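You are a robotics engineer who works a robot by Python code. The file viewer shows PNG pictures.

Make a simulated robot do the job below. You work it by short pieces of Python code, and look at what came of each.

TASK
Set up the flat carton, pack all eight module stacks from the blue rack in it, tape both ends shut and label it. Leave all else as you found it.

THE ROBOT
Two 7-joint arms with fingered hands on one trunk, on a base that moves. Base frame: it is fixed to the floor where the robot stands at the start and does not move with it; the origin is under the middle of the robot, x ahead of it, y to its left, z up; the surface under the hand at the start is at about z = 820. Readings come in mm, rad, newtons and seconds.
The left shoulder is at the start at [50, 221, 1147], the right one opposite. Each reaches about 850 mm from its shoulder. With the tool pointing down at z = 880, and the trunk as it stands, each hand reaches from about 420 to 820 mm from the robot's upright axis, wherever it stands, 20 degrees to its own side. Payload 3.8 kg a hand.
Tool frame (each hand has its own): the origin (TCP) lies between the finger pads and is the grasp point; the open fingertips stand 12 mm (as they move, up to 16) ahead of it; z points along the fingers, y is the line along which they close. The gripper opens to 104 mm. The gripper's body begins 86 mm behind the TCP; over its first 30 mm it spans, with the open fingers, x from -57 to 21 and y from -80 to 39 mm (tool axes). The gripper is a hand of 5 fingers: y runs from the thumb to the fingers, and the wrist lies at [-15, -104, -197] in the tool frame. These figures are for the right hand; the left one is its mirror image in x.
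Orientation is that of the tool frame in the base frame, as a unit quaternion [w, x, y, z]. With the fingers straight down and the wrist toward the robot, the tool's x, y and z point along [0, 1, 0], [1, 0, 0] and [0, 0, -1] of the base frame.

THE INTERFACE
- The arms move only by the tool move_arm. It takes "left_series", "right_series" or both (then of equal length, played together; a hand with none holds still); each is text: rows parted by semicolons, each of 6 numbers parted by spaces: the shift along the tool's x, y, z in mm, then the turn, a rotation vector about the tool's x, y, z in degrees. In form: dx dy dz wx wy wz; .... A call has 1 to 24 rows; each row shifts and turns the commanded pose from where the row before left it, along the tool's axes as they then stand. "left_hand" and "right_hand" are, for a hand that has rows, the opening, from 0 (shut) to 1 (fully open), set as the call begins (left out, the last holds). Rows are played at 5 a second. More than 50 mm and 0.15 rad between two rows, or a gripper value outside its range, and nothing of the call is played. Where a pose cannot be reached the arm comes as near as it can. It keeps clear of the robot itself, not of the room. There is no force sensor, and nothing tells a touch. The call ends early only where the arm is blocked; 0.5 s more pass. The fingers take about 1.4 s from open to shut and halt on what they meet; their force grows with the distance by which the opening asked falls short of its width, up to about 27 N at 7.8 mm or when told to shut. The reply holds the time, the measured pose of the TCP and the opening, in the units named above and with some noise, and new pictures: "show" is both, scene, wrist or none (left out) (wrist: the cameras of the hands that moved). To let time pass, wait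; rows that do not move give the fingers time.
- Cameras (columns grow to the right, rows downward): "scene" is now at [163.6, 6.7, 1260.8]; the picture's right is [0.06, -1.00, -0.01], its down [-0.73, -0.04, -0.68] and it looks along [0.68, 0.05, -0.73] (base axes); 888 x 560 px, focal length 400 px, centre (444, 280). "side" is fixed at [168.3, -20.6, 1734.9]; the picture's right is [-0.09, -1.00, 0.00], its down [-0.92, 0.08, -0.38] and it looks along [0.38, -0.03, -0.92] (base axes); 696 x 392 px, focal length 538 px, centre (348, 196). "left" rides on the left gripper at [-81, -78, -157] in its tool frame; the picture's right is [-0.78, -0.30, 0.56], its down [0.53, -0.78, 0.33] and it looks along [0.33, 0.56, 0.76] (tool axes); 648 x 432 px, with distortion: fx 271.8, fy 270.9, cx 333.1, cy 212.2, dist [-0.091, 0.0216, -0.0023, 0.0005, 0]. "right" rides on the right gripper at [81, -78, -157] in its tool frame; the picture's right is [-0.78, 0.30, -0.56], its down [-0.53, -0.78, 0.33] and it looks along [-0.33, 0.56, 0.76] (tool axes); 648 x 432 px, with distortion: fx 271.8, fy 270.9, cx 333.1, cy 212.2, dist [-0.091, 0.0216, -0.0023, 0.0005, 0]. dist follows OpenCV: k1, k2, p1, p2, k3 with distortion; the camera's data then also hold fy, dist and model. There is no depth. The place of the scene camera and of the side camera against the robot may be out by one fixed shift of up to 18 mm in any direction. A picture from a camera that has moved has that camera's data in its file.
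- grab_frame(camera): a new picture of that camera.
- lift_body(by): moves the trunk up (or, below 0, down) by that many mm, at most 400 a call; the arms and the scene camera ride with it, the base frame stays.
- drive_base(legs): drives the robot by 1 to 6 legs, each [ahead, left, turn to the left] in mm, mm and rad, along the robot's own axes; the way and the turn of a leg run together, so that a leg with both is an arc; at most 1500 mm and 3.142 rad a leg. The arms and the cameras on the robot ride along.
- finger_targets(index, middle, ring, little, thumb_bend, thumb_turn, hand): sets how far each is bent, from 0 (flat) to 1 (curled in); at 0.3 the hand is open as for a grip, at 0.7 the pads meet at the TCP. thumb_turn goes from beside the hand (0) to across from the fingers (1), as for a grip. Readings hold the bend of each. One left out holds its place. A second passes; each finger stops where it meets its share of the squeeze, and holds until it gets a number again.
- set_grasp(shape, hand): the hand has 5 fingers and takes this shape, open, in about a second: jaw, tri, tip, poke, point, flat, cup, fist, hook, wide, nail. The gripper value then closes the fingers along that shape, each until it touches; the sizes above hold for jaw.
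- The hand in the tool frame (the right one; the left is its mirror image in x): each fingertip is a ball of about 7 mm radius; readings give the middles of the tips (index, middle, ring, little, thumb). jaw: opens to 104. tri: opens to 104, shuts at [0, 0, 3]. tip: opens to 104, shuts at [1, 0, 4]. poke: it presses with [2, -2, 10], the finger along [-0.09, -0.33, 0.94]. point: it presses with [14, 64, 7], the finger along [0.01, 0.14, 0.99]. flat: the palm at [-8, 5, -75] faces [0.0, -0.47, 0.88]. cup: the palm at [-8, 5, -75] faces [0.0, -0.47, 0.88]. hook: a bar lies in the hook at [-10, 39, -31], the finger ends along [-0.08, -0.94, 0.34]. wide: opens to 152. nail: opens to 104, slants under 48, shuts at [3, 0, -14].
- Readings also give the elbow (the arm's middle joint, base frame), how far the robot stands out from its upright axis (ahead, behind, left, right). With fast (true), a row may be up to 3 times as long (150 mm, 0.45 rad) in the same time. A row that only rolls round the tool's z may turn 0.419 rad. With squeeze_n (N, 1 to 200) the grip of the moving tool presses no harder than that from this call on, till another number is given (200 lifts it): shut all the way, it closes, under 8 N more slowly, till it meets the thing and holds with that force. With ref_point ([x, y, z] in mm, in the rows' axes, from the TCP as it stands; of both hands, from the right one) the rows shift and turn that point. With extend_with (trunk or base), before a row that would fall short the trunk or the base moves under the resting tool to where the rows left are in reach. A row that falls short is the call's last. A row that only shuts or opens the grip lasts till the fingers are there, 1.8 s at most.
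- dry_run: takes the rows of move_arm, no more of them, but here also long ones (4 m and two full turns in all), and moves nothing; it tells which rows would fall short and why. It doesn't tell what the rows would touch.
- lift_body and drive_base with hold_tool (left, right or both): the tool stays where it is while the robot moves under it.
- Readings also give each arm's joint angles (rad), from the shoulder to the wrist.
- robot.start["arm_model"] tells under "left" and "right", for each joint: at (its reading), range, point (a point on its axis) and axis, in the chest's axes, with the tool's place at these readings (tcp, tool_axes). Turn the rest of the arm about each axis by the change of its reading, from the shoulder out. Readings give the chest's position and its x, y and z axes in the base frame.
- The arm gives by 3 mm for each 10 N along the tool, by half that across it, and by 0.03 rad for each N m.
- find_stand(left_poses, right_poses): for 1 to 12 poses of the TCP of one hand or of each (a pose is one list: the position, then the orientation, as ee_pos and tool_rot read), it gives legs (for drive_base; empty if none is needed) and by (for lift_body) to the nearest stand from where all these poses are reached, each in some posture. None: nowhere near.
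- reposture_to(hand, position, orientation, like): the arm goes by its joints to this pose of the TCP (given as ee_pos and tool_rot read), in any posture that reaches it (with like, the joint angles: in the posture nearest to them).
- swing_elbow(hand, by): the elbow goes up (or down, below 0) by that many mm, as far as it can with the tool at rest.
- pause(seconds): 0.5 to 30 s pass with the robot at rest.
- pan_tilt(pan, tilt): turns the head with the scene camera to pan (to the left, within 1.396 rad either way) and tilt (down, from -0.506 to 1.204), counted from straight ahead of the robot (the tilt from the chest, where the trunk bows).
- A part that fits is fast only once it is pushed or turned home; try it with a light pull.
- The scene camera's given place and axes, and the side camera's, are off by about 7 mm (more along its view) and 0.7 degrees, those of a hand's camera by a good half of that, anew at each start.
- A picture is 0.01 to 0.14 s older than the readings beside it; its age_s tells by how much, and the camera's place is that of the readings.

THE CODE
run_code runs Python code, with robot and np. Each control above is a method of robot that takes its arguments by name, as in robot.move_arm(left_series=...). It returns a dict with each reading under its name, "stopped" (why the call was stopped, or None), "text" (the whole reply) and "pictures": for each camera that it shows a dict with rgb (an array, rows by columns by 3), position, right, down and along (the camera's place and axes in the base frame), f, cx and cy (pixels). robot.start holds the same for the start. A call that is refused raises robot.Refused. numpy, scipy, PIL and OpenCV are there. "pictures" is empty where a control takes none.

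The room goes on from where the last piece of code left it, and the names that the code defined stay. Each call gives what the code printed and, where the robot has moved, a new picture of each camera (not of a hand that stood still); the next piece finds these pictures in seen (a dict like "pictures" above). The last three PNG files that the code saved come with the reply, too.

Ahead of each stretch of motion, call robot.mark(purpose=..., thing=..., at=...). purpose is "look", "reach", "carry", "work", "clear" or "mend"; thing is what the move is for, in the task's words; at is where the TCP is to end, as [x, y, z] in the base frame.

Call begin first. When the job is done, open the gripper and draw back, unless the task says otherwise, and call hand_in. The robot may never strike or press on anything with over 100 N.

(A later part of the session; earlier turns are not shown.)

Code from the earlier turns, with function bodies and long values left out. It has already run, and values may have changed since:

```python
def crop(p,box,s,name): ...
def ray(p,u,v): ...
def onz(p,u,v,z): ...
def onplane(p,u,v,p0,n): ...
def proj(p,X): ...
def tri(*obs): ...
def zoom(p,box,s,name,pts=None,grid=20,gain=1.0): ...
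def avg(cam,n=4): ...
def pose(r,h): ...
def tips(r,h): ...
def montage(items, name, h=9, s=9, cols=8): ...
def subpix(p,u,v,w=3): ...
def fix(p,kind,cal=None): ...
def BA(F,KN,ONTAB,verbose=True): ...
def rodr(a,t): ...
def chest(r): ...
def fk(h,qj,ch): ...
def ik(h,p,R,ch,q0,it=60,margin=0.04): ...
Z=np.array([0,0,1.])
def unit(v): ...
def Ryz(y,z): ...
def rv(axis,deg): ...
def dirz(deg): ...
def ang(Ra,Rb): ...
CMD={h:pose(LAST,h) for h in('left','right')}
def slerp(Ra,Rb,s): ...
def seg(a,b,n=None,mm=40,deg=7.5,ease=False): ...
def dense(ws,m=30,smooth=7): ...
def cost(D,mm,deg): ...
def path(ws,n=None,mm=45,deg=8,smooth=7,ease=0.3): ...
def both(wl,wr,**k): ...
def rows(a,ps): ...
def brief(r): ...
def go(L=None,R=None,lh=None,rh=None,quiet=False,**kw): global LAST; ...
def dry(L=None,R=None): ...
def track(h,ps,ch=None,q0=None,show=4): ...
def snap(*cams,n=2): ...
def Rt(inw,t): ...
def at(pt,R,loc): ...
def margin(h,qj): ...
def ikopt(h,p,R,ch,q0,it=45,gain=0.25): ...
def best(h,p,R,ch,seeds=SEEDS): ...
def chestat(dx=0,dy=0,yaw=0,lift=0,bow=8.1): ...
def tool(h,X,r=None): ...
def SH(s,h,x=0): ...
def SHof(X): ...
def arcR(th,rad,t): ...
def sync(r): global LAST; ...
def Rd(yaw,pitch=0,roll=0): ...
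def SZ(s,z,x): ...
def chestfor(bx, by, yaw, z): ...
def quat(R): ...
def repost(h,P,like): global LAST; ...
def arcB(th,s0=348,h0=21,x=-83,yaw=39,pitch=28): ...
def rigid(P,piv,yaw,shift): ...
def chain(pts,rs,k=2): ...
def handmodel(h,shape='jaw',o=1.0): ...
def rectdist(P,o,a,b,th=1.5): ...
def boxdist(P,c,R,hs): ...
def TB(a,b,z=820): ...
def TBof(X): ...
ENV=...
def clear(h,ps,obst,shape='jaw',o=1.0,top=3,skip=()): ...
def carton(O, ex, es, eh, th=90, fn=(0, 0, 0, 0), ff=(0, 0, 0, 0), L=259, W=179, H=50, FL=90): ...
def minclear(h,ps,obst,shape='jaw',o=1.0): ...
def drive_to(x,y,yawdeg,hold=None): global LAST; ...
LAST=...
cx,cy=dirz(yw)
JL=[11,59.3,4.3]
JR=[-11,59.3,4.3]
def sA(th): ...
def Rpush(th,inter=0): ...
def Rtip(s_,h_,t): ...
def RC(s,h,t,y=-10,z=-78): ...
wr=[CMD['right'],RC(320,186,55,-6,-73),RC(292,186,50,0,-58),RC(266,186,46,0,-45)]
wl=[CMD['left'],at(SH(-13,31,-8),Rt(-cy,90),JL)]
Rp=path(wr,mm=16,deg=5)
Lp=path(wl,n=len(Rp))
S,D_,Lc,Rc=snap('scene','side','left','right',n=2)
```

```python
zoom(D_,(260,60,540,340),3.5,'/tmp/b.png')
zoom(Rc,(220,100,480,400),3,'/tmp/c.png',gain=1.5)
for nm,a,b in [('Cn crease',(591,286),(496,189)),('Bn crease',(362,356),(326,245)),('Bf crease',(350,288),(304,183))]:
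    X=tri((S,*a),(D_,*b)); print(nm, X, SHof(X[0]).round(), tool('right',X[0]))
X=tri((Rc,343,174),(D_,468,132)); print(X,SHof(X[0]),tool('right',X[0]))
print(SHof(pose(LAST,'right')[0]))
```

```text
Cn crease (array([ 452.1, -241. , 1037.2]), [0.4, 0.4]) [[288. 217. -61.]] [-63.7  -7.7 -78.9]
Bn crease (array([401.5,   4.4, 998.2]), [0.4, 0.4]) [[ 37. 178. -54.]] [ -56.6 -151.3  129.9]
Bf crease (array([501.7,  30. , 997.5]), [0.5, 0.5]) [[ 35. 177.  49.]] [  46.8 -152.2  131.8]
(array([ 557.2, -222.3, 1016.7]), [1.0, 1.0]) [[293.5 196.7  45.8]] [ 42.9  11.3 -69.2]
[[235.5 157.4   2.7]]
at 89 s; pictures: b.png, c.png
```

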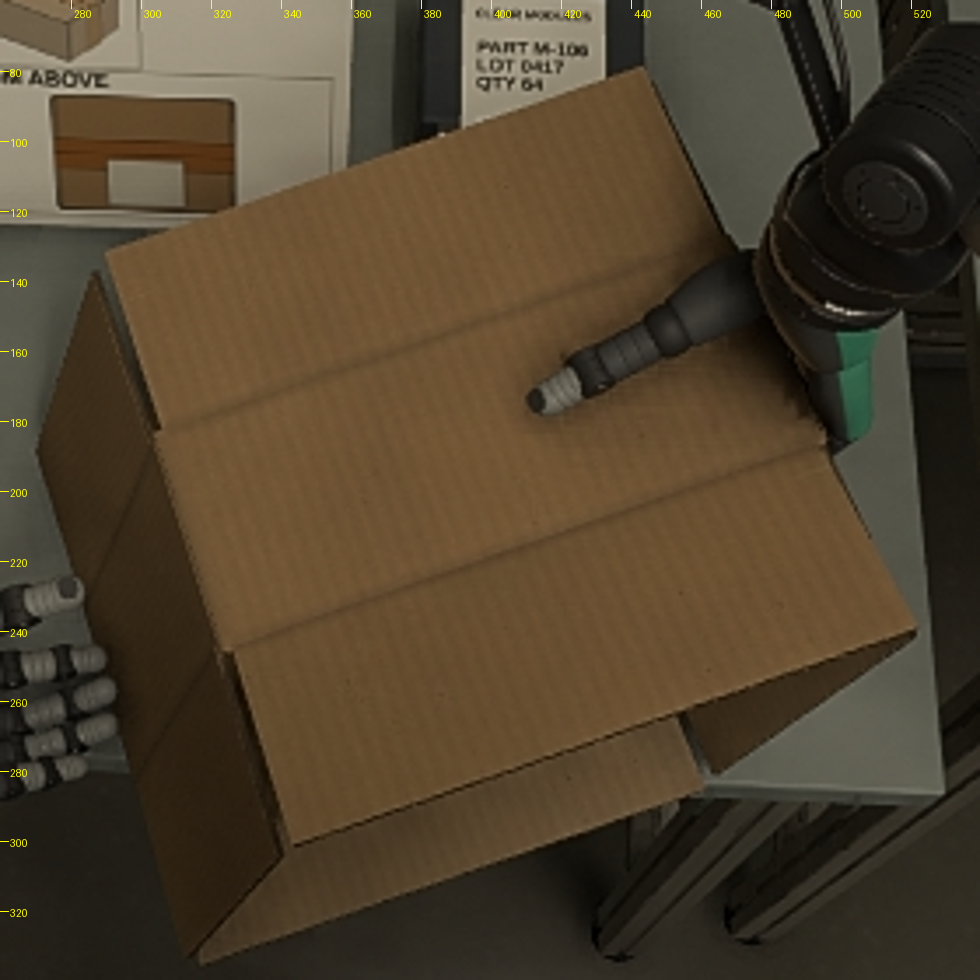

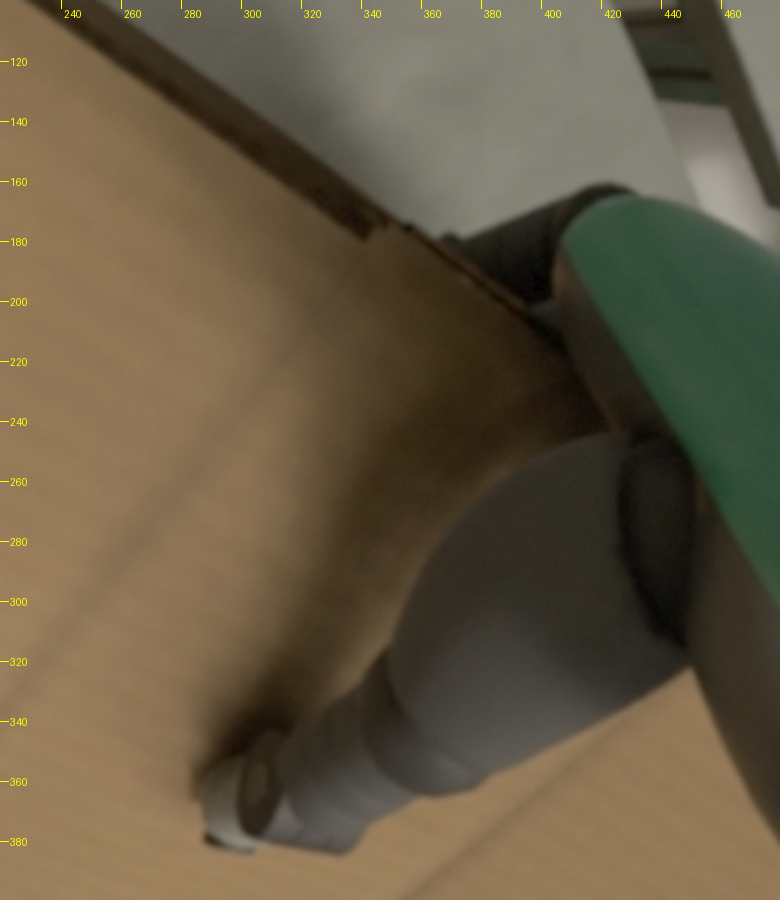

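```python
robot.mark(purpose='work',thing='flat carton',at=(CMD['right'][0]+cy*40-Z*20).round().tolist())
r=robot.set_grasp(shape='wide',hand='right'); LAST=r; brief(r); print(r['right_fingertips'],r['left_fingertips'],r['left_bend'])
p,R=CMD['right']
Rp=path([(p,R),(p+cy*17-Z*9,R),(p+cy*34-Z*17,R)],mm=12)
go(R=Rp); print(LAST['right_fingertips'],LAST['left_fingertips'],LAST['left_bend'])
```

```text
left [443.8  73.5 909.6] err [-1.3  2.9 -0.7] 0.3deg w 97.0 q [0.97, 1.2, -1.44, 1.83, 2.22, -0.65, 1.76] elb [126.0, 416.0, 1152.0]
right [ 501.1 -172.4  975.7] err [-0.9  1.4  1. ] 0.3deg w 150.1 q [0.92, 0.68, -0.77, 1.73, 1.2, -1.83, 2.18] elb [264.0, -451.0, 1092.0]
t 90.3 stopped None chest [8.6, -74.4, 1233.9] base [20.9, -72.7, 0.053]
[[5.4, 81.4, -14.3], [-11.0, 80.4, -11.3], [-27.3, 81.8, -14.9], [-43.6, 73.2, -32.6], [-0.3, -83.3, -14.9]] [[-5.7, 57.5, 3.5], [10.9, 63.9, 4.2], [27.8, 59.5, -0.3], [43.0, 57.0, -19.3], [-0.1, -59.4, 0.9]] [0.31, 0.28, 0.3, 0.3, 0.34, 0.97]
left [444.1  73.5 909.2] err [-1.   2.9 -1.1] 0.1deg w 97.0 q [0.96, 1.2, -1.44, 1.83, 2.22, -0.65, 1.75] elb [126.0, 416.0, 1152.0]
right [ 495.5 -138.3  957.8] err [1.2 2.3 0.1] 0.4deg w 151.5 q [0.94, 0.64, -0.86, 1.73, 1.19, -1.78, 2.24] elb [269.0, -438.0, 1087.0]
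t 91.8 stopped None chest [9.0, -74.1, 1234.0] base [20.9, -72.7, 0.053]
[[5.4, 81.4, -14.3], [-10.8, 83.1, -13.1], [-28.6, 83.8, -17.4], [-44.9, 75.6, -35.1], [-0.3, -83.3, -14.9]] [[-5.7, 57.5, 3.5], [10.4, 59.4, 3.8], [27.8, 59.5, -0.3], [43.0, 57.0, -19.3], [-0.1, -59.4, 0.9]] [0.31, 0.3, 0.3, 0.3, 0.34, 0.97]
at 92 s; pictures: scene, right, left, side
```

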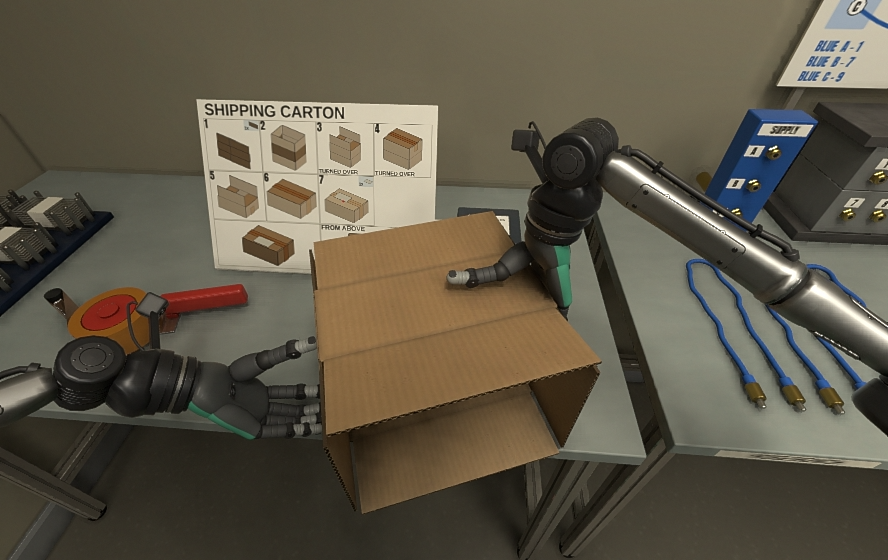

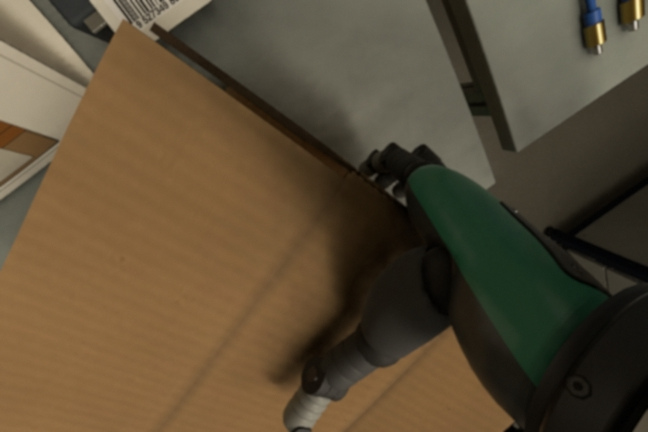

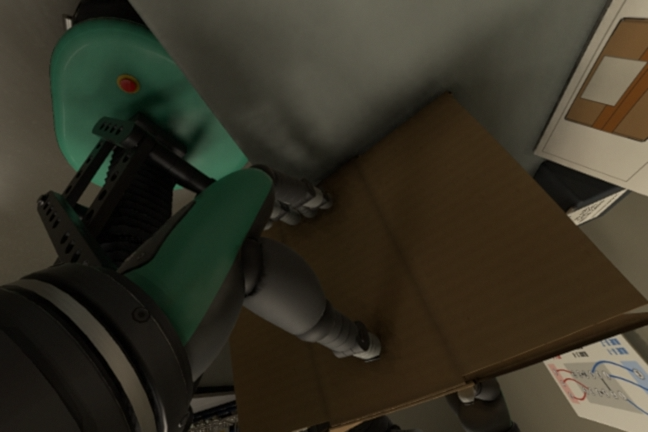

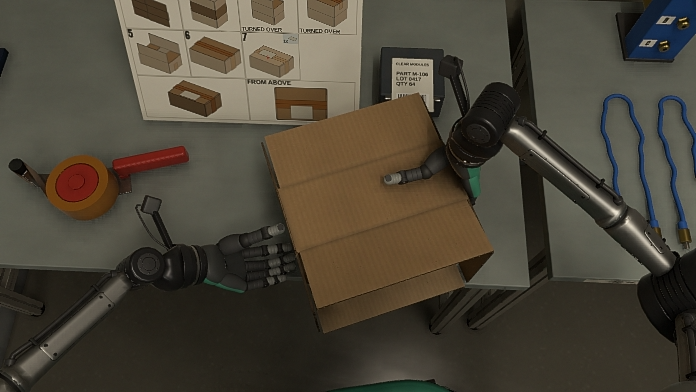

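```python
S,D_,Lc,Rc=snap('scene','side','left','right',n=2)
zoom(S,(280,190,620,530),3,'/tmp/a.png')
zoom(D_,(240,80,520,350),3.5,'/tmp/b.png')
for nm,a,b in [('Bnear',(326,434),(317,307)),('Cnear',(601,361),(493,249)),('Anear',(361,512),(323,332)),('Bfar',(314,242),(263,137)),('Cfar',(492,211),(418,94)),('Dnear',(557,452),(465,287)),('Bn cr',(320,361),(298,251)),('Bf cr',(316,290),(279,189))]:
    X=tri((S,*a),(D_,*b)); print(nm, X, SHof(X[0]).round())
print([SHof(x).round() for x in tips(LAST,'left')],[SHof(x).round() for x in tips(LAST,'right')])
```

```text
Bnear (array([ 309.7,   21.5, 1021. ]), [0.5, 0.5]) [[  -0.  201. -140.]]
Cnear (array([ 369.5, -227. , 1020.6]), [1.2, 1.2]) [[ 255.  201. -138.]]
Anear (array([306.6,  22.4, 822.7]), [0.2, 0.2]) [[  -2.    3. -143.]]
Bfar (array([ 580.2,   87.1, 1007.5]), [1.9, 1.9]) [[ -3. 188. 138.]]
Cfar (array([ 633.7, -158.4, 1011.9]), [0.8, 0.8]) [[249. 192. 135.]]
Dnear (array([ 360.7, -221.8,  831.9]), [1.4, 1.4]) [[ 248.   12. -145.]]
Bn cr (array([ 393.6,   44.5, 1004.8]), [0.8, 0.8]) [[ -3. 185. -53.]]
Bf cr (array([ 490.5,   66.7, 1007.7]), [0.5, 0.5]) [[ -3. 188.  46.]]
[array([[-17.,  32.,   8.]]), array([[-17.,  30.,  -8.]]), array([[-21.,  30., -25.]]), array([[-40.,  32., -40.]]), array([[-19., 149.,   3.]])] [array([[264.,  89.,  10.]]), array([[265.,  87.,  -6.]]), array([[268.,  90., -24.]]), array([[275., 108., -40.]]), array([[151., 208.,   5.]])]
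at 95 s; pictures: a.png, b.png
```

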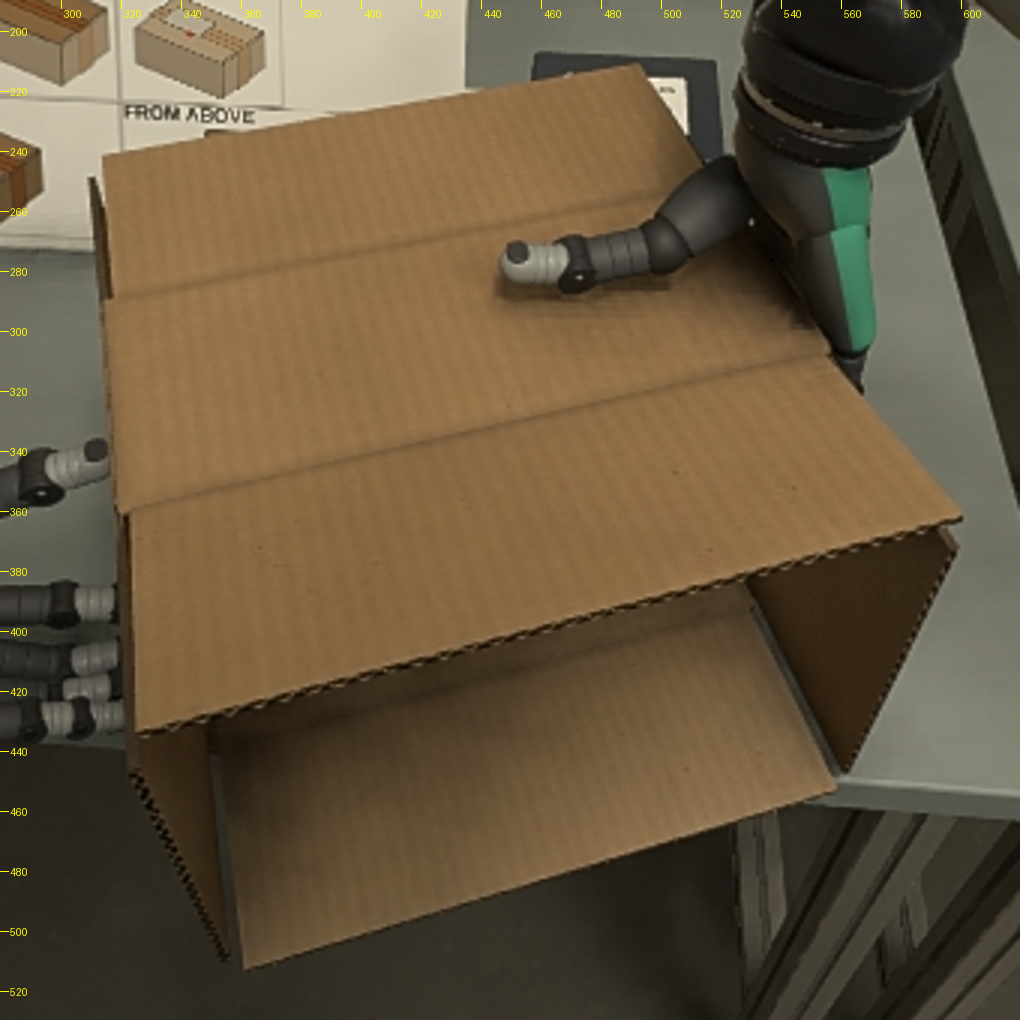

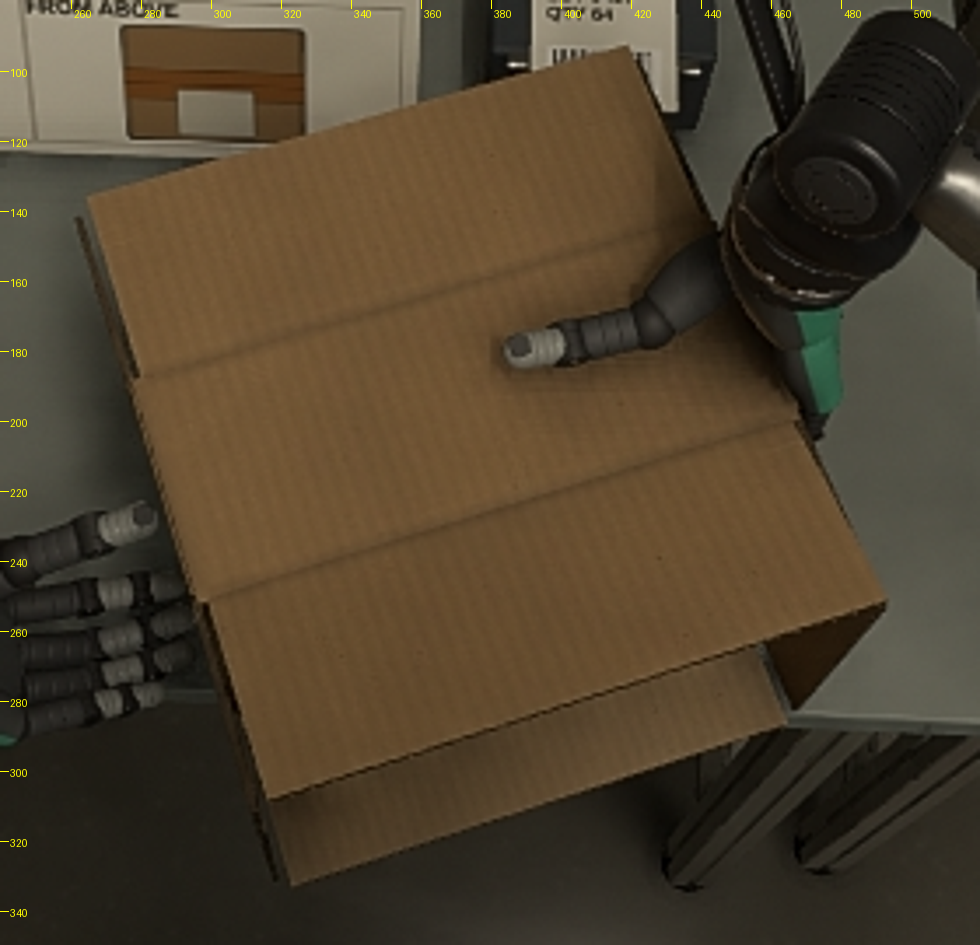

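```python
print(LAST['right_bend'])
p,R=CMD['right']
robot.mark(purpose='work',thing='flat carton',at=(p+cy*4-Z*7).round().tolist())
go(R=[(p+cy*4-Z*7,R)],squeeze_n=14)
r=robot.finger_targets(thumb_bend=0.42,hand='right'); LAST=r; brief(r); print(r['right_bend'],r['right_fingertips'])
print([SHof(x).round() for x in tips(LAST,'left')],[SHof(x).round() for x in tips(LAST,'right')])
```

```text
[0.14, 0.16, 0.13, 0.01, 0.0, 1.0]
left [443.4  73.5 909.4] err [-1.7  2.9 -0.9] 0.2deg w 97.0 q [0.96, 1.2, -1.44, 1.83, 2.22, -0.65, 1.75] elb [126.0, 416.0, 1152.0]
right [ 492.8 -136.2  951.7] err [-0.6  0.5  1. ] 0.5deg w 151.7 q [0.93, 0.63, -0.87, 1.73, 1.17, -1.76, 2.25] elb [271.0, -437.0, 1085.0]
t 96.1 stopped None chest [8.5, -74.2, 1234.1] base [20.8, -72.7, 0.053]
left [443.5  73.3 909.5] err [-1.6  2.7 -0.8] 0.1deg w 96.9 q [0.96, 1.2, -1.44, 1.83, 2.22, -0.65, 1.75] elb [126.0, 416.0, 1152.0]
right [ 495.  -135.7  957.2] err [1.6 1.  6.5] 1.2deg w 142.9 q [0.93, 0.63, -0.86, 1.72, 1.19, -1.76, 2.25] elb [274.0, -435.0, 1085.0]
t 97.4 stopped None chest [8.3, -74.2, 1234.1] base [20.9, -72.7, 0.053]
[0.13, 0.15, 0.13, 0.0, 0.12, 1.0] [[6.0, 84.6, -15.0], [-10.9, 84.6, -14.0], [-28.6, 83.8, -17.4], [-44.9, 75.6, -35.1], [-10.1, -72.9, -6.4]]
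[array([[-17.,  32.,   8.]]), array([[-16.,  30.,  -8.]]), array([[-21.,  30., -26.]]), array([[-40.,  32., -41.]]), array([[-19., 149.,   2.]])] [array([[264.,  86.,  10.]]), array([[263.,  85.,  -7.]]), array([[265.,  88., -25.]]), array([[272., 106., -41.]]), array([[150., 195.,  -4.]])]
at 98 s; pictures: scene, right, left, side
```

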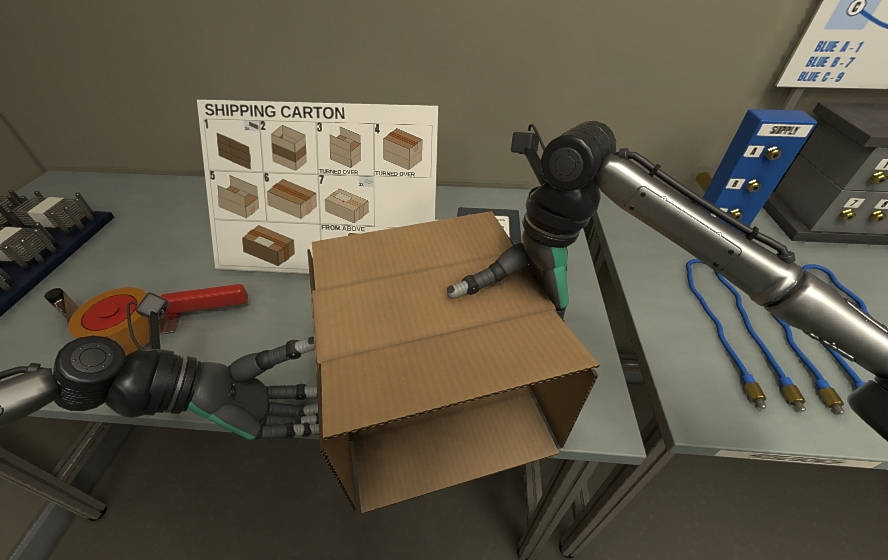

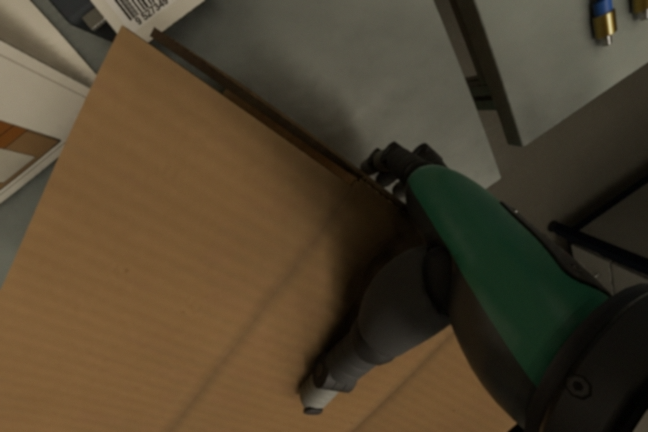

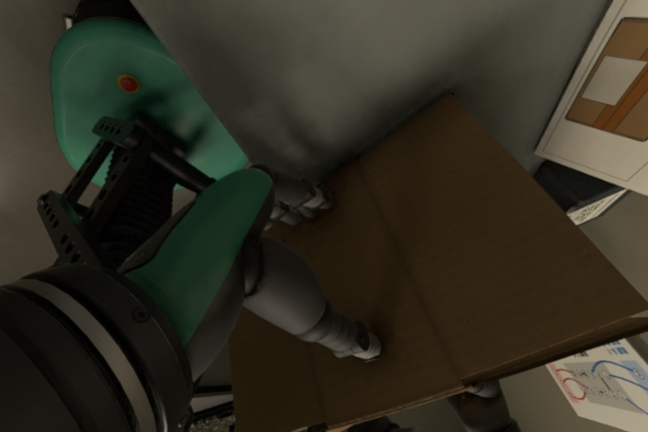

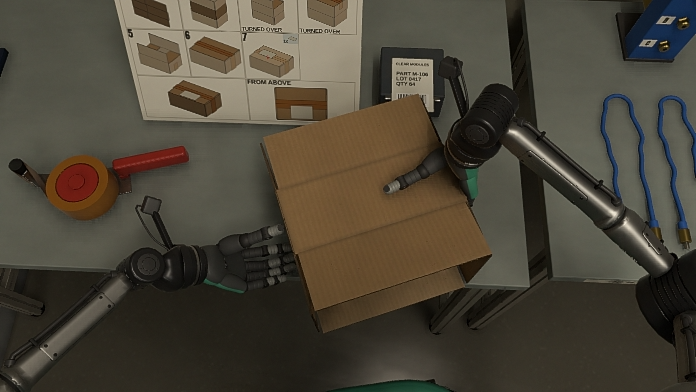

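```python
def Lfl(phi,r,psi,h=80,off=8.5,H=(-7.5,-52)):
    f=np.radians(phi); s=H[0]+r*np.sin(f)-off*np.cos(f); x=H[1]-r*np.cos(f)-off*np.sin(f)
    d=rv(Z,psi)@(-cy)
    return at(SH(s,h,x),Rt(d,88),[-6,19,4.3])
wl=[CMD['left'],at(SH(-34,42,0),Rt(-cy,90),[-6,50,4.3]),Lfl(0,45,3,h=70,off=28),Lfl(0,66,8,off=20)]
arc=[Lfl(f,66-9*f/110,8+37*f/110) for f in np.linspace(0,110,12)]
Lp=path(wl+arc[:1],mm=30)+arc[1:]
print(len(Lp)); print(track('left',Lp,show=3)[1:])
for f,P in zip(np.linspace(0,110,12),arc):
    if f in(0,50,110):
        ob=carton(SH(-7.5,1.5,0),cx,-cy,Z,90,fn=(0,0,10,-f),L=262,W=184)
        clear('left',[P],{**ob,**ENV},o=0.25,top=4)
```

```text
17
left 0 [430.   83.3 911.4] [0.93, 1.26, -1.42, 1.87, 2.24, -0.65, 1.72] e 0 0 elb [ 115.  422. 1160.] wr [ 370.  272. 1016.]
left 3 [350.3  70.3 909.9] [0.84, 1.45, -1.48, 2.18, 2.08, -0.45, 1.84] e 0 0 elb [  68.  437. 1188.] wr [ 283.  253. 1020.]
left 6 [323.5  31.7 919.1] [0.8, 1.46, -1.54, 2.39, 1.23, -0.26, 2.73] e 0 0 elb [  62.  438. 1188.] wr [ 230.  202. 1030.]
left 9 [342.3   3.2 919.1] [-0.29, 1.02, -0.42, 2.43, 0.78, -0.65, 2.95] e 0 0 elb [  -8.  388. 1068.] wr [ 220.  154. 1030.]
left 12 [371.3 -11.8 919.1] [-0.35, 0.59, -0.37, 2.41, 0.51, -0.89, 2.93] e 0 0 elb [-47. 298. 993.] wr [ 224.  115. 1030.]
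left 15 [402.2 -10.7 919.1] [-0.38, 0.25, -0.34, 2.37, 0.29, -1.0, 2.88] e 0 0 elb [-64. 207. 962.] wr [ 235.   89. 1030.]
left 16 [411.5  -6.9 919.1] [-0.39, 0.16, -0.33, 2.36, 0.22, -1.02, 2.86] e 0 0 elb [-67. 179. 959.] wr [ 239.   83. 1030.]
(np.float64(0.04986338508615559), np.float64(0.040000000000000036))
left clear: [((-2, 'thumb', 0), 'ABn'), ((55, 'mid', 0), 'DAn'), ((61, 'thumb', 0), 'BCn'), ((62, 'idx', 0), 'AB')]
left clear: [((3, 'idx', 0), 'ABn'), ((45, 'mid', 0), 'DAn'), ((45, 'thumb', 0), 'BCn'), ((55, 'idx', 0), 'AB')]
left clear: [((4, 'idx', 0), 'ABn'), ((13, 'wrist', 0), 'BCn'), ((24, 'idx', 0), 'AB'), ((41, 'thumb', 0), 'BC')]
at 98 s; pictures: none, as the robot has not moved
```

```python
def Rclaw(psi,tilt=0):
    d=rv(Z,psi)@(-cy); y=rv(Z,psi)@(-cx)
    return rv(np.cross(d,-Z),tilt)@Ryz(y,d)
def Lfl(phi,r,psi,h=95,off=8.5,H=(-7.5,-52),tilt=0):
    f=np.radians(phi); s=H[0]+r*np.sin(f)-off*np.cos(f); x=H[1]-r*np.cos(f)-off*np.sin(f)
    return at(SH(s,h,x),Rclaw(psi,tilt),JL)
print(Rclaw(0).round(2))
for p0,p1 in((20,55),(35,65),(10,45)):
    wl=[CMD['left'],at(SH(-40,50,-20),slerp(CMD['left'][1],Rclaw(p0),0.15),JL),Lfl(0,66,p0,off=35)]
    arc=[Lfl(f,66-9*f/110,p0+(p1-p0)*f/110) for f in np.linspace(0,110,12)]
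    Lp=path(wl+arc[:1],mm=30)+arc[1:]
    print(len(Lp)); print(track('left',Lp,show=3)[1:])
```

```text
[[ 0.  -1.   0.2]
 [ 0.  -0.2 -1. ]
 [ 1.   0.   0. ]]
25
left 0 [442.9  81.9 915.9] [0.96, 1.21, -1.41, 1.81, 2.28, -0.73, 1.78] e 0 0 elb [ 126.  417. 1155.] wr [ 389.  273. 1018.]
left 3 [429.3 100.7 921.9] [0.91, 1.23, -1.36, 1.73, 2.45, -0.93, 1.91] e 0 0 elb [ 120.  419. 1154.] wr [ 394.  302. 1012.]
left 6 [408.3 101.8 915.7] [0.83, 1.21, -1.33, 1.67, 2.62, -1.08, 2.11] e 0 0 elb [ 118.  416. 1142.] wr [388. 314. 983.]
left 9 [387.4 102.8 909.5] [0.72, 1.19, -1.29, 1.62, 2.78, -1.2, 2.31] e 0 0 elb [ 111.  413. 1129.] wr [372. 322. 950.]
left 12 [371.2  97.1 904.2] [0.43, 1.13, -1.02, 1.6, 2.82, -1.27, 2.56] e 0 0 elb [  90.  406. 1101.] wr [351. 319. 920.]
left 15 [378.2  61.6 904. ] [0.31, 1.1, -0.92, 1.72, 2.82, -1.07, 2.58] e 0 0 elb [  78.  401. 1088.] wr [333. 280. 919.]
left 18 [393.8  44.8 904. ] [0.15, 1.06, -0.78, 1.81, 2.81, -0.87, 2.57] e 0 0 elb [  59.  394. 1073.] wr [313. 253. 919.]
left 21 [415.8  41.6 904. ] [0.02, 0.98, -0.64, 1.86, 2.78, -0.7, 2.57] e 0 0 elb [  40.  382. 1054.] wr [302. 234. 919.]
left 24 [435.9  52.9 904. ] [-0.1, 0.89, -0.5, 1.9, 2.73, -0.56, 2.58] e 0 0 elb [  18.  366. 1035.] wr [292. 223. 919.]
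(np.float64(0.007362206465508489), np.float64(0.04326992279175634))
26
left 0 [442.7  81.8 915.4] [0.95, 1.22, -1.41, 1.81, 2.29, -0.71, 1.76] e 0 0 elb [ 124.  418. 1154.] wr [ 386.  273. 1016.]
left 3 [428.8 103.8 922.4] [0.86, 1.26, -1.34, 1.77, 2.5, -0.85, 1.84] e 0 0 elb [ 110.  423. 1155.] wr [ 378.  305. 1006.]
left 6 [406.8 107.2 916.7] [0.73, 1.28, -1.29, 1.76, 2.71, -0.93, 1.97] e 0 0 elb [  97.  424. 1149.] wr [356. 317. 977.]
left 9 [384.3 110.7 910.8] [0.37, 1.27, -0.98, 1.76, 2.82, -1.01, 2.19] e 0 0 elb [  70.  422. 1131.] wr [326. 323. 948.]
left 12 [364.2 113.8 905.6] [-0.07, 1.18, -0.55, 1.78, 2.81, -1.06, 2.46] e 0 0 elb [  30.  413. 1104.] wr [292. 325. 925.]
left 15 [364.6  79.6 904. ] [-0.17, 1.08, -0.47, 1.87, 2.76, -0.93, 2.57] e 0 0 elb [  13.  399. 1080.] wr [278. 285. 919.]
left 18 [376.1  56.6 904. ] [-0.26, 0.97, -0.4, 1.95, 2.69, -0.74, 2.58] e 0 0 elb [  -6.  381. 1058.] wr [261. 248. 919.]
left 21 [397.1  46.1 904. ] [-0.29, 0.86, -0.38, 1.99, 2.62, -0.58, 2.61] e 0 0 elb [ -19.  359. 1035.] wr [256. 219. 919.]
left 24 [419.4  50.6 904. ] [-0.31, 0.75, -0.34, 2.0, 2.56, -0.46, 2.62] e 0 0 elb [ -28.  338. 1017.] wr [255. 201. 919.]
left 25 [425.8  55.1 904. ] [-0.32, 0.72, -0.33, 2.01, 2.55, -0.42, 2.62] e 0 0 elb [ -32.  331. 1012.] wr [254. 198. 919.]
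(np.float64(0.006337693589015889), np.float64(0.042541127832961934))
25
left 0 [443.2  81.3 915.9] [0.97, 1.21, -1.41, 1.8, 2.27, -0.74, 1.79] e 0 0 elb [ 128.  417. 1155.] wr [ 391.  273. 1020.]
left 3 [430.5  98.2 922. ] [0.95, 1.2, -1.37, 1.71, 2.41, -0.98, 1.95] e 0 0 elb [ 128.  416. 1153.] wr [ 405.  299. 1018.]
left 6 [411.1  97.1 915.7] [0.9, 1.15, -1.35, 1.61, 2.55, -1.18, 2.15] e 0 0 elb [ 135.  409. 1139.] wr [411. 308. 991.]
left 9 [391.6  96.  909.5] [0.81, 1.1, -1.32, 1.51, 2.7, -1.34, 2.37] e 0 0 elb [ 136.  401. 1121.] wr [407. 315. 955.]
left 12 [376.7  88.1 904.2] [0.72, 1.05, -1.28, 1.46, 2.81, -1.43, 2.57] e 0 0 elb [ 134.  394. 1103.] wr [395. 310. 921.]
left 15 [384.7  53.5 904. ] [0.61, 1.04, -1.19, 1.57, 2.82, -1.24, 2.6] e 0 0 elb [ 122.  392. 1091.] wr [379. 277. 919.]
left 18 [401.5  37.9 904. ] [0.45, 1.03, -1.03, 1.66, 2.82, -1.04, 2.61] e 0 0 elb [ 103.  390. 1078.] wr [358. 257. 919.]
left 21 [424.5  36.1 904. ] [0.31, 1.0, -0.89, 1.72, 2.81, -0.87, 2.61] e 0 0 elb [  86.  385. 1065.] wr [346. 245. 919.]
left 24 [445.4  48.9 904. ] [0.16, 0.96, -0.72, 1.76, 2.8, -0.73, 2.6] e 0 0 elb [  65.  379. 1052.] wr [333. 242. 919.]
(np.float64(0.0078100789307087685), np.float64(0.044514451954513756))
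at 98 s; pictures: none, as the robot has not moved
```

```python
robot.mark(purpose='work',thing='flat carton',at=CMD['right'][0].round().tolist())
r=robot.pause(seconds=12); LAST=r
p,R=CMD['right']; Rsq=(p.copy(),R.copy())
robot.mark(purpose='clear',thing='flat carton',at=(p-cy*45).round().tolist())
Rp=path([(p,R),(p-cy*20+Z*1,R),(p-cy*45-Z*2,R)],n=6)
go(R=[(p,R)]+Rp,rh=1.0); print(LAST['right_fingertips'],LAST['right_bend'])
```

```text
left [445.   73.6 908.6] err [-0.1  3.  -1.7] 0.2deg w 97.0 q [0.96, 1.2, -1.44, 1.83, 2.22, -0.65, 1.75] elb [129.0, 415.0, 1153.0]
right [ 503.3 -179.6  947.8] err [-0.3  1.  -0.9] 0.3deg w 152.0 q [0.92, 0.73, -0.85, 1.71, 1.22, -1.73, 2.15] elb [258.0, -458.0, 1094.0]
t 111.7 stopped None chest [8.9, -74.4, 1234.0] base [20.8, -72.7, 0.053]
[[5.9, 82.5, -13.8], [-10.6, 82.9, -13.9], [-28.6, 83.8, -17.4], [-44.8, 76.4, -37.6], [0.4, -84.2, -15.8]] [0.14, 0.16, 0.13, 0.01, 0.0, 1.0]
at 112 s; pictures: scene, right, left, side
```

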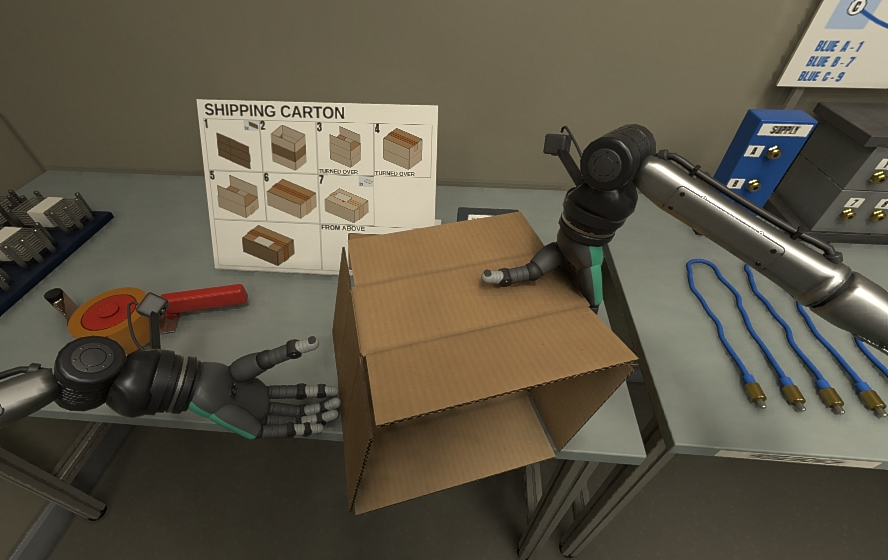

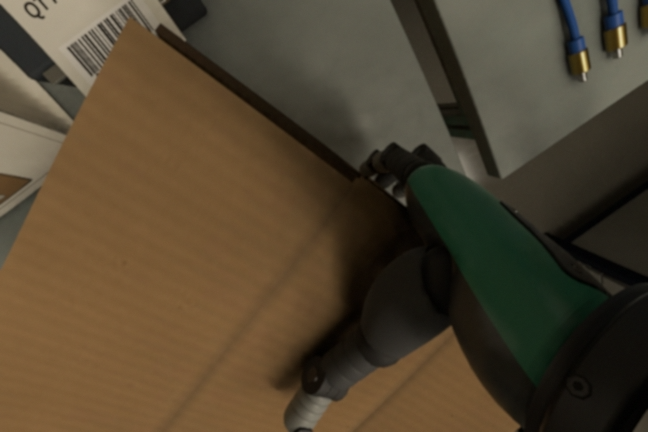

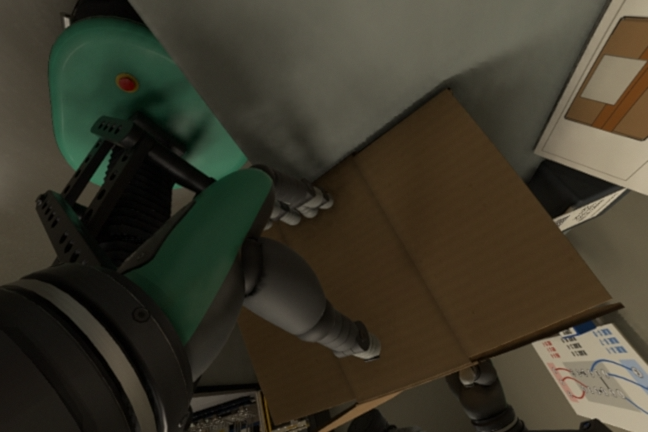

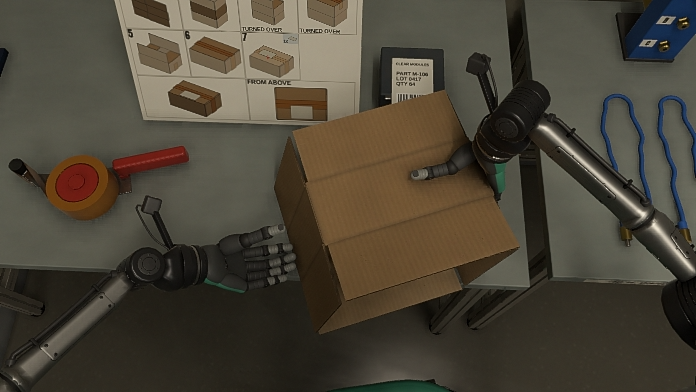

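```python
p,R=CMD['right']
robot.mark(purpose='clear',thing='flat carton',at=(p-cy*45-Z*16).round().tolist())
Rp=path([(p,R),(p-cy*23-Z*6,R),(p-cy*45-Z*16,R)],n=6)
go(R=Rp)
```

```text
left [445.   73.5 908.5] err [-0.1  2.9 -1.8] 0.3deg w 97.0 q [0.96, 1.2, -1.44, 1.83, 2.22, -0.65, 1.75] elb [129.0, 415.0, 1153.0]
right [ 514.5 -223.8  931.1] err [ 0.7  0.6 -1.6] 0.3deg w 152.0 q [0.88, 0.8, -0.82, 1.66, 1.23, -1.69, 2.03] elb [245.0, -474.0, 1098.0]
t 113.5 stopped None chest [8.9, -74.5, 1234.0] base [20.8, -72.7, 0.053]
at 114 s; pictures: scene, right, left, side
```

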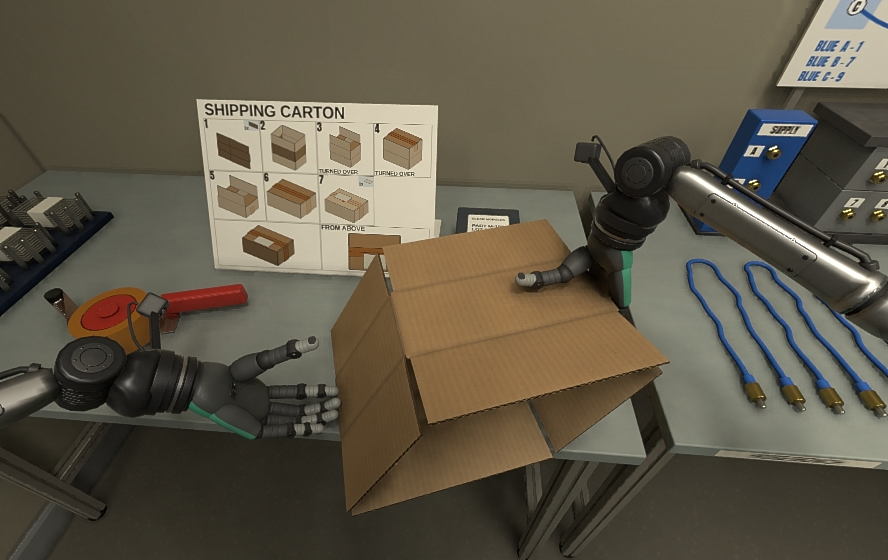

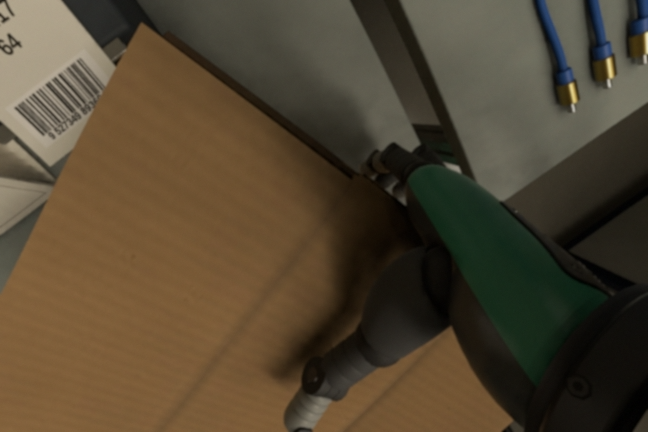

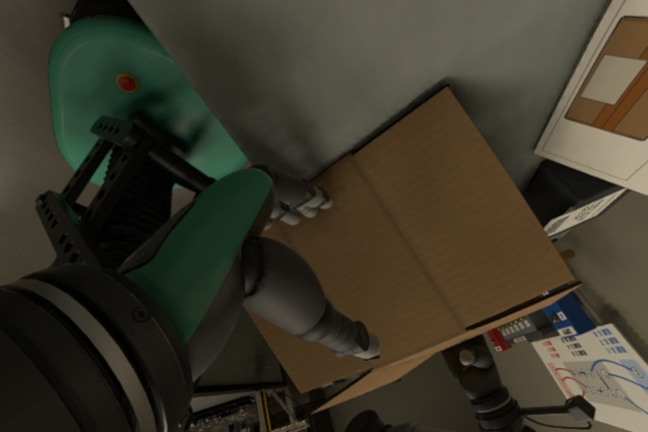

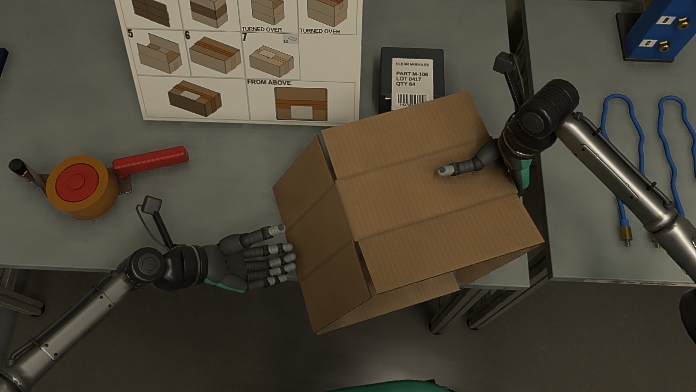

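```python
Lsq=CMD['left']
Oc=SH(123.5,95,0); Rc0=np.column_stack([cx,cy,Z])
def carry(P,O0,R0,O1,R1):
    T=R1@R0.T; return (O1+T@(P[0]-O0),T@P[1])
def cpose(O,yaw,pitch): return np.array(O,float), rv(Z,yaw)@rv(np.array([0,1.,0]),-pitch)
def plan(Ot,yawt,n=20):
    ws=[cpose(Oc,13.1,0),cpose(Oc+[-5,5,40],12,8),cpose((Oc+Ot)/2*[1,1,0]+[-10,0,1010],4,45),cpose(Ot+[0,0,30],yawt,84),cpose(Ot,yawt,90)]
    return path(ws,n=n)
cp=plan(np.array([530,20,961.]),-7.3)
for bx in (21,-60,-120):
    ch=chestfor(bx,-60,0,1234)
    for h,P in(('left',Lsq),('right',Rsq)):
        ps=[carry(P,Oc,Rc0,*c) for c in cp]
        q0=LAST[h+'_joint angles']
        for _ in range(3): q0=ik(h,P[0],P[1],ch,q0,it=60)[0]
        print(bx,track(h,ps,ch=ch,q0=q0,show=10)[1:])
```

```text
left 0 [444.4  73.1 927.4] [0.93, 1.29, -1.39, 1.94, 2.17, -0.58, 1.79] e 0 0 elb [ 135.  434. 1165.] wr [ 380.  261. 1031.]
left 10 [ 496.8  123.3 1005.6] [0.64, 1.34, -0.97, 1.86, 2.57, -0.48, 0.68] e 0 0 elb [ 112.  441. 1164.] wr [ 398.  317. 1059.]
left 19 [552.6 159.1 964. ] [0.43, 0.72, -0.39, 1.16, 2.48, -1.06, -0.21] e 0 0 elb [ 156.  346. 1030.] wr [474. 368. 949.]
21 (np.float64(0.008990379011743896), np.float64(0.20976871488307536))
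right 0 [ 488.6 -135.2  967.9] [1.0, 0.66, -0.93, 1.78, 1.2, -1.71, 2.26] e 0 0 elb [ 256. -440. 1100.] wr [ 477. -209. 1179.]
right 10 [ 474.8  -90.5 1033. ] [0.78, 0.79, -1.02, 2.37, 0.3, -1.42, 2.72] e 0 0 elb [ 206. -469. 1072.] wr [ 305. -166. 1157.]
right 19 [485.4 -47.  964. ] [-0.11, 0.16, -0.71, 1.92, -1.42, -0.71, 2.96] e 0 0 elb [  20. -308.  941.] wr [266. -89. 949.]
21 (np.float64(0.06542122802985641), np.float64(0.040000000000000036))
left 0 [444.4  73.1 927.4] [1.0, 1.07, -1.33, 1.62, 2.19, -0.73, 1.77] e 0 0 elb [ 104.  404. 1139.] wr [ 380.  261. 1031.]
left 10 [ 496.8  123.3 1005.6] [0.75, 1.05, -0.88, 1.53, 2.29, -0.67, 0.87] e 0 0 elb [  86.  404. 1115.] wr [ 398.  317. 1059.]
left 19 [552.6 159.1 964. ] [0.87, 0.45, -0.4, 0.49, 2.28, -1.3, -0.3] e 0 0 elb [ 179.  280. 1067.] wr [474. 368. 949.]
-60 (np.float64(0.014015606309815187), np.float64(0.4551267794936682))
right 0 [ 488.6 -135.2  967.9] [1.13, 0.48, -0.96, 1.37, 1.17, -1.68, 2.05] e 0 0 elb [ 212. -394. 1117.] wr [ 477. -209. 1179.]
right 10 [ 474.8  -90.5 1033. ] [0.88, 0.69, -1.0, 2.09, 0.39, -1.29, 2.6] e 0 0 elb [ 153. -447. 1078.] wr [ 305. -166. 1157.]
right 19 [485.4 -47.  964. ] [0.13, 0.12, -0.68, 1.7, -1.29, -0.67, 2.96] e 0 0 elb [  10. -296.  942.] wr [266. -89. 949.]
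-60 (np.float64(0.037649143078662475), np.float64(0.040000000000000036))
left 0 [444.4  73.1 927.4] [1.05, 0.89, -1.3, 1.34, 2.2, -0.85, 1.72] e 0 0 elb [  84.  370. 1125.] wr [ 380.  261. 1031.]
left 10 [ 496.8  123.3 1005.6] [0.87, 0.83, -0.86, 1.22, 2.19, -0.82, 0.86] e 0 0 elb [  75.  363. 1099.] wr [ 398.  317. 1059.]
left 19 [552.6 159.1 964. ] [1.21, 0.31, -0.2, 0.25, 1.99, -1.42, -0.51] e 127 20 elb [ 174.  246. 1144.] wr [ 481.  336. 1063.]
-120 (np.float64(42.49395642279608), np.float64(0.1475633146470263))
right 0 [ 488.6 -135.2  967.9] [1.26, 0.31, -0.97, 0.97, 1.13, -1.63, 1.86] e 0 0 elb [ 179. -345. 1142.] wr [ 477. -209. 1179.]
right 10 [ 474.8  -90.5 1033. ] [0.95, 0.6, -1.0, 1.85, 0.45, -1.2, 2.51] e 0 0 elb [ 115. -425. 1084.] wr [ 305. -166. 1157.]
right 19 [485.4 -47.  964. ] [0.24, -0.02, -0.55, 1.5, -1.33, -0.53, 2.96] e 0 0 elb [ -15. -260.  949.] wr [266. -89. 949.]
-120 (np.float64(0.08234798420611694), np.float64(0.040000000000000036))
at 114 s; pictures: none, as the robot has not moved
```

```python
S,D_,Lc,Rc=snap('scene','side','left','right',n=2)
for nm,a,b in [('Bnear',(428,423),(374,295)),('Cnear',(668,363),(543,241)),('Anear',(352,514),(318,333)),('Bfar',(384,248),(322,129)),('Cfar',(542,219),(468,91)),('Dnear',(551,457),(460,289)),('Cn cr',(617,311),(517,193)),('Bn cr',(412,357),(359,241))]:
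    X=tri((S,*a),(D_,*b)); print(nm, X, SHof(X[0]).round())
print([SHof(x).round() for x in tips(LAST,'left')],[SHof(x).round() for x in tips(LAST,'right')])
p,R=CMD['right']; print(SHof(p+R@np.array([-11,2,-72])), R.T@Z, R.T@cy)
```

```text
Bnear (array([325.6, -59.6, 997.3]), [2.5, 2.5]) [[  82.  177. -143.]]
Cnear (array([ 383.8, -310.2,  990.3]), [1.0, 1.0]) [[ 340.  170. -143.]]
Anear (array([304.3,  31.1, 827.8]), [1.1, 1.1]) [[ -11.    8. -143.]]
Bfar (array([605.4,  -2.1, 973.3]), [0.1, 0.1]) [[ 90. 153. 143.]]
Cfar (array([ 652.4, -243.7,  981.5]), [2.9, 2.9]) [[336. 161. 134.]]
Dnear (array([ 361.3, -216.7,  815.7]), [1.0, 1.0]) [[ 244.   -4. -144.]]
Cn cr (array([ 467.1, -291.8,  977.2]), [0.2, 0.2]) [[341. 157. -58.]]
Bn cr (array([409.2, -44.9, 981.8]), [0.6, 0.6]) [[ 87. 162. -58.]]
[array([[-16.,  31.,   9.]]), array([[-16.,  29.,  -7.]]), array([[-20.,  29., -24.]]), array([[-39.,  31., -40.]]), array([[-19., 148.,   4.]])] [array([[352.,  61.,  10.]]), array([[353.,  61.,  -7.]]), array([[356.,  63., -25.]]), array([[367.,  81., -42.]]), array([[238., 183.,   4.]])]
[[338.8 161.3  -8. ]] [ 0.  -0.7 -0.7] [-0.  -0.7  0.7]
at 117 s; pictures: none, as the robot has not moved
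```

```python
P1=RC(337,162,59,2,-72)
def Rwall(th,r,t,Ds,off=8.5):
    a=np.radians(th); return Rtip(Ds+r*np.cos(a)+off*np.sin(a),2+r*np.sin(a)-off*np.cos(a),t)
R1=path([CMD['right'],P1],deg=6)
R2=[RC(336.5,162.5,60.5,2,-72),Rwall(62,90,62,246)]+[Rwall(62+28*f,90-5*f,62+27*f,246+5*f) for f in np.linspace(0,1,7)[1:]]
print(track('right',R1+R2,show=3)[1:]); print([SHof(P[0]+P[1]@np.array(JR))[0].round() for P in R1+R2])
robot.mark(purpose='work',thing='flat carton',at=R2[-1][0].round().tolist())
go(R=R1,quiet=True); go(R=R2,rh=0.69)
print(LAST['right_fingertips'],LAST['right_bend'],LAST['left_fingertips'])
print([SHof(x).round() for x in tips(LAST,'left')],[SHof(x).round() for x in tips(LAST,'right')])
```

```text
right 0 [ 513.  -221.   937.1] [0.87, 0.81, -0.8, 1.65, 1.29, -1.66, 2.02] e 0 0 elb [ 242. -481. 1098.] wr [ 517. -306. 1144.]
right 3 [ 510.9 -212.   948.8] [0.84, 0.83, -0.76, 1.6, 1.46, -1.59, 1.95] e 0 0 elb [ 235. -487. 1097.] wr [ 523. -333. 1137.]
right 6 [ 510.  -208.   960.4] [0.81, 0.85, -0.72, 1.54, 1.62, -1.54, 1.86] e 0 0 elb [ 229. -490. 1094.] wr [ 530. -360. 1123.]
right 9 [ 508.9 -203.5  966.3] [0.74, 0.82, -0.66, 1.44, 1.81, -1.51, 1.72] e 0 0 elb [ 222. -487. 1082.] wr [ 537. -388. 1089.]
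right 10 [ 508.6 -202.1  966.4] [0.72, 0.81, -0.65, 1.4, 1.87, -1.51, 1.68] e 0 0 elb [ 221. -483. 1076.] wr [ 538. -396. 1074.]
(np.float64(0.0026342868186812326), np.float64(0.34926301710535146))
[array([317.,  69.,  -8.]), array([308.,  71.,  -8.]), array([301.,  74.,  -8.]), array([298.,  75.,  -8.]), array([296.,  77.,  -8.]), array([290.,  81.,  -8.]), array([284.,  83.,  -8.]), array([278.,  85.,  -8.]), array([272.,  86.,  -8.]), array([266.,  87.,  -8.]), array([260.,  87.,  -8.])]
left [444.3  74.4 907.7] err [-0.8  3.8 -2.6] 0.3deg w 97.0 q [0.96, 1.21, -1.44, 1.83, 2.22, -0.65, 1.75] elb [128.0, 418.0, 1154.0]
right [ 508.6 -203.2  966.5] err [-0.  -1.1  0.1] 0.8deg w 103.9 q [0.67, 0.75, -0.53, 1.4, 1.78, -1.58, 1.7] elb [217.0, -473.0, 1061.0]
t 120.2 stopped None chest [8.7, -74.5, 1234.0] base [20.9, -72.8, 0.053]
[[6.0, 59.1, 2.9], [-10.7, 60.8, 3.2], [-27.8, 59.3, 0.1], [-43.1, 59.0, -20.5], [0.5, -59.3, 1.2]] [0.29, 0.29, 0.3, 0.28, 0.26, 0.97] [[-5.7, 57.5, 3.5], [11.2, 61.8, 3.2], [27.8, 59.5, -0.3], [43.0, 57.0, -19.3], [-0.1, -59.4, 0.9]]
[array([[-18.,  30.,   9.]]), array([[-18.,  26.,  -8.]]), array([[-22.,  28., -25.]]), array([[-41.,  31., -40.]]), array([[-20., 147.,   3.]])] [array([[263.,  87.,   8.]]), array([[262.,  86.,  -8.]]), array([[265.,  87., -25.]]), array([[286.,  88., -41.]]), array([[261., 206.,   4.]])]
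at 120 s; pictures: scene, right, left, side
```

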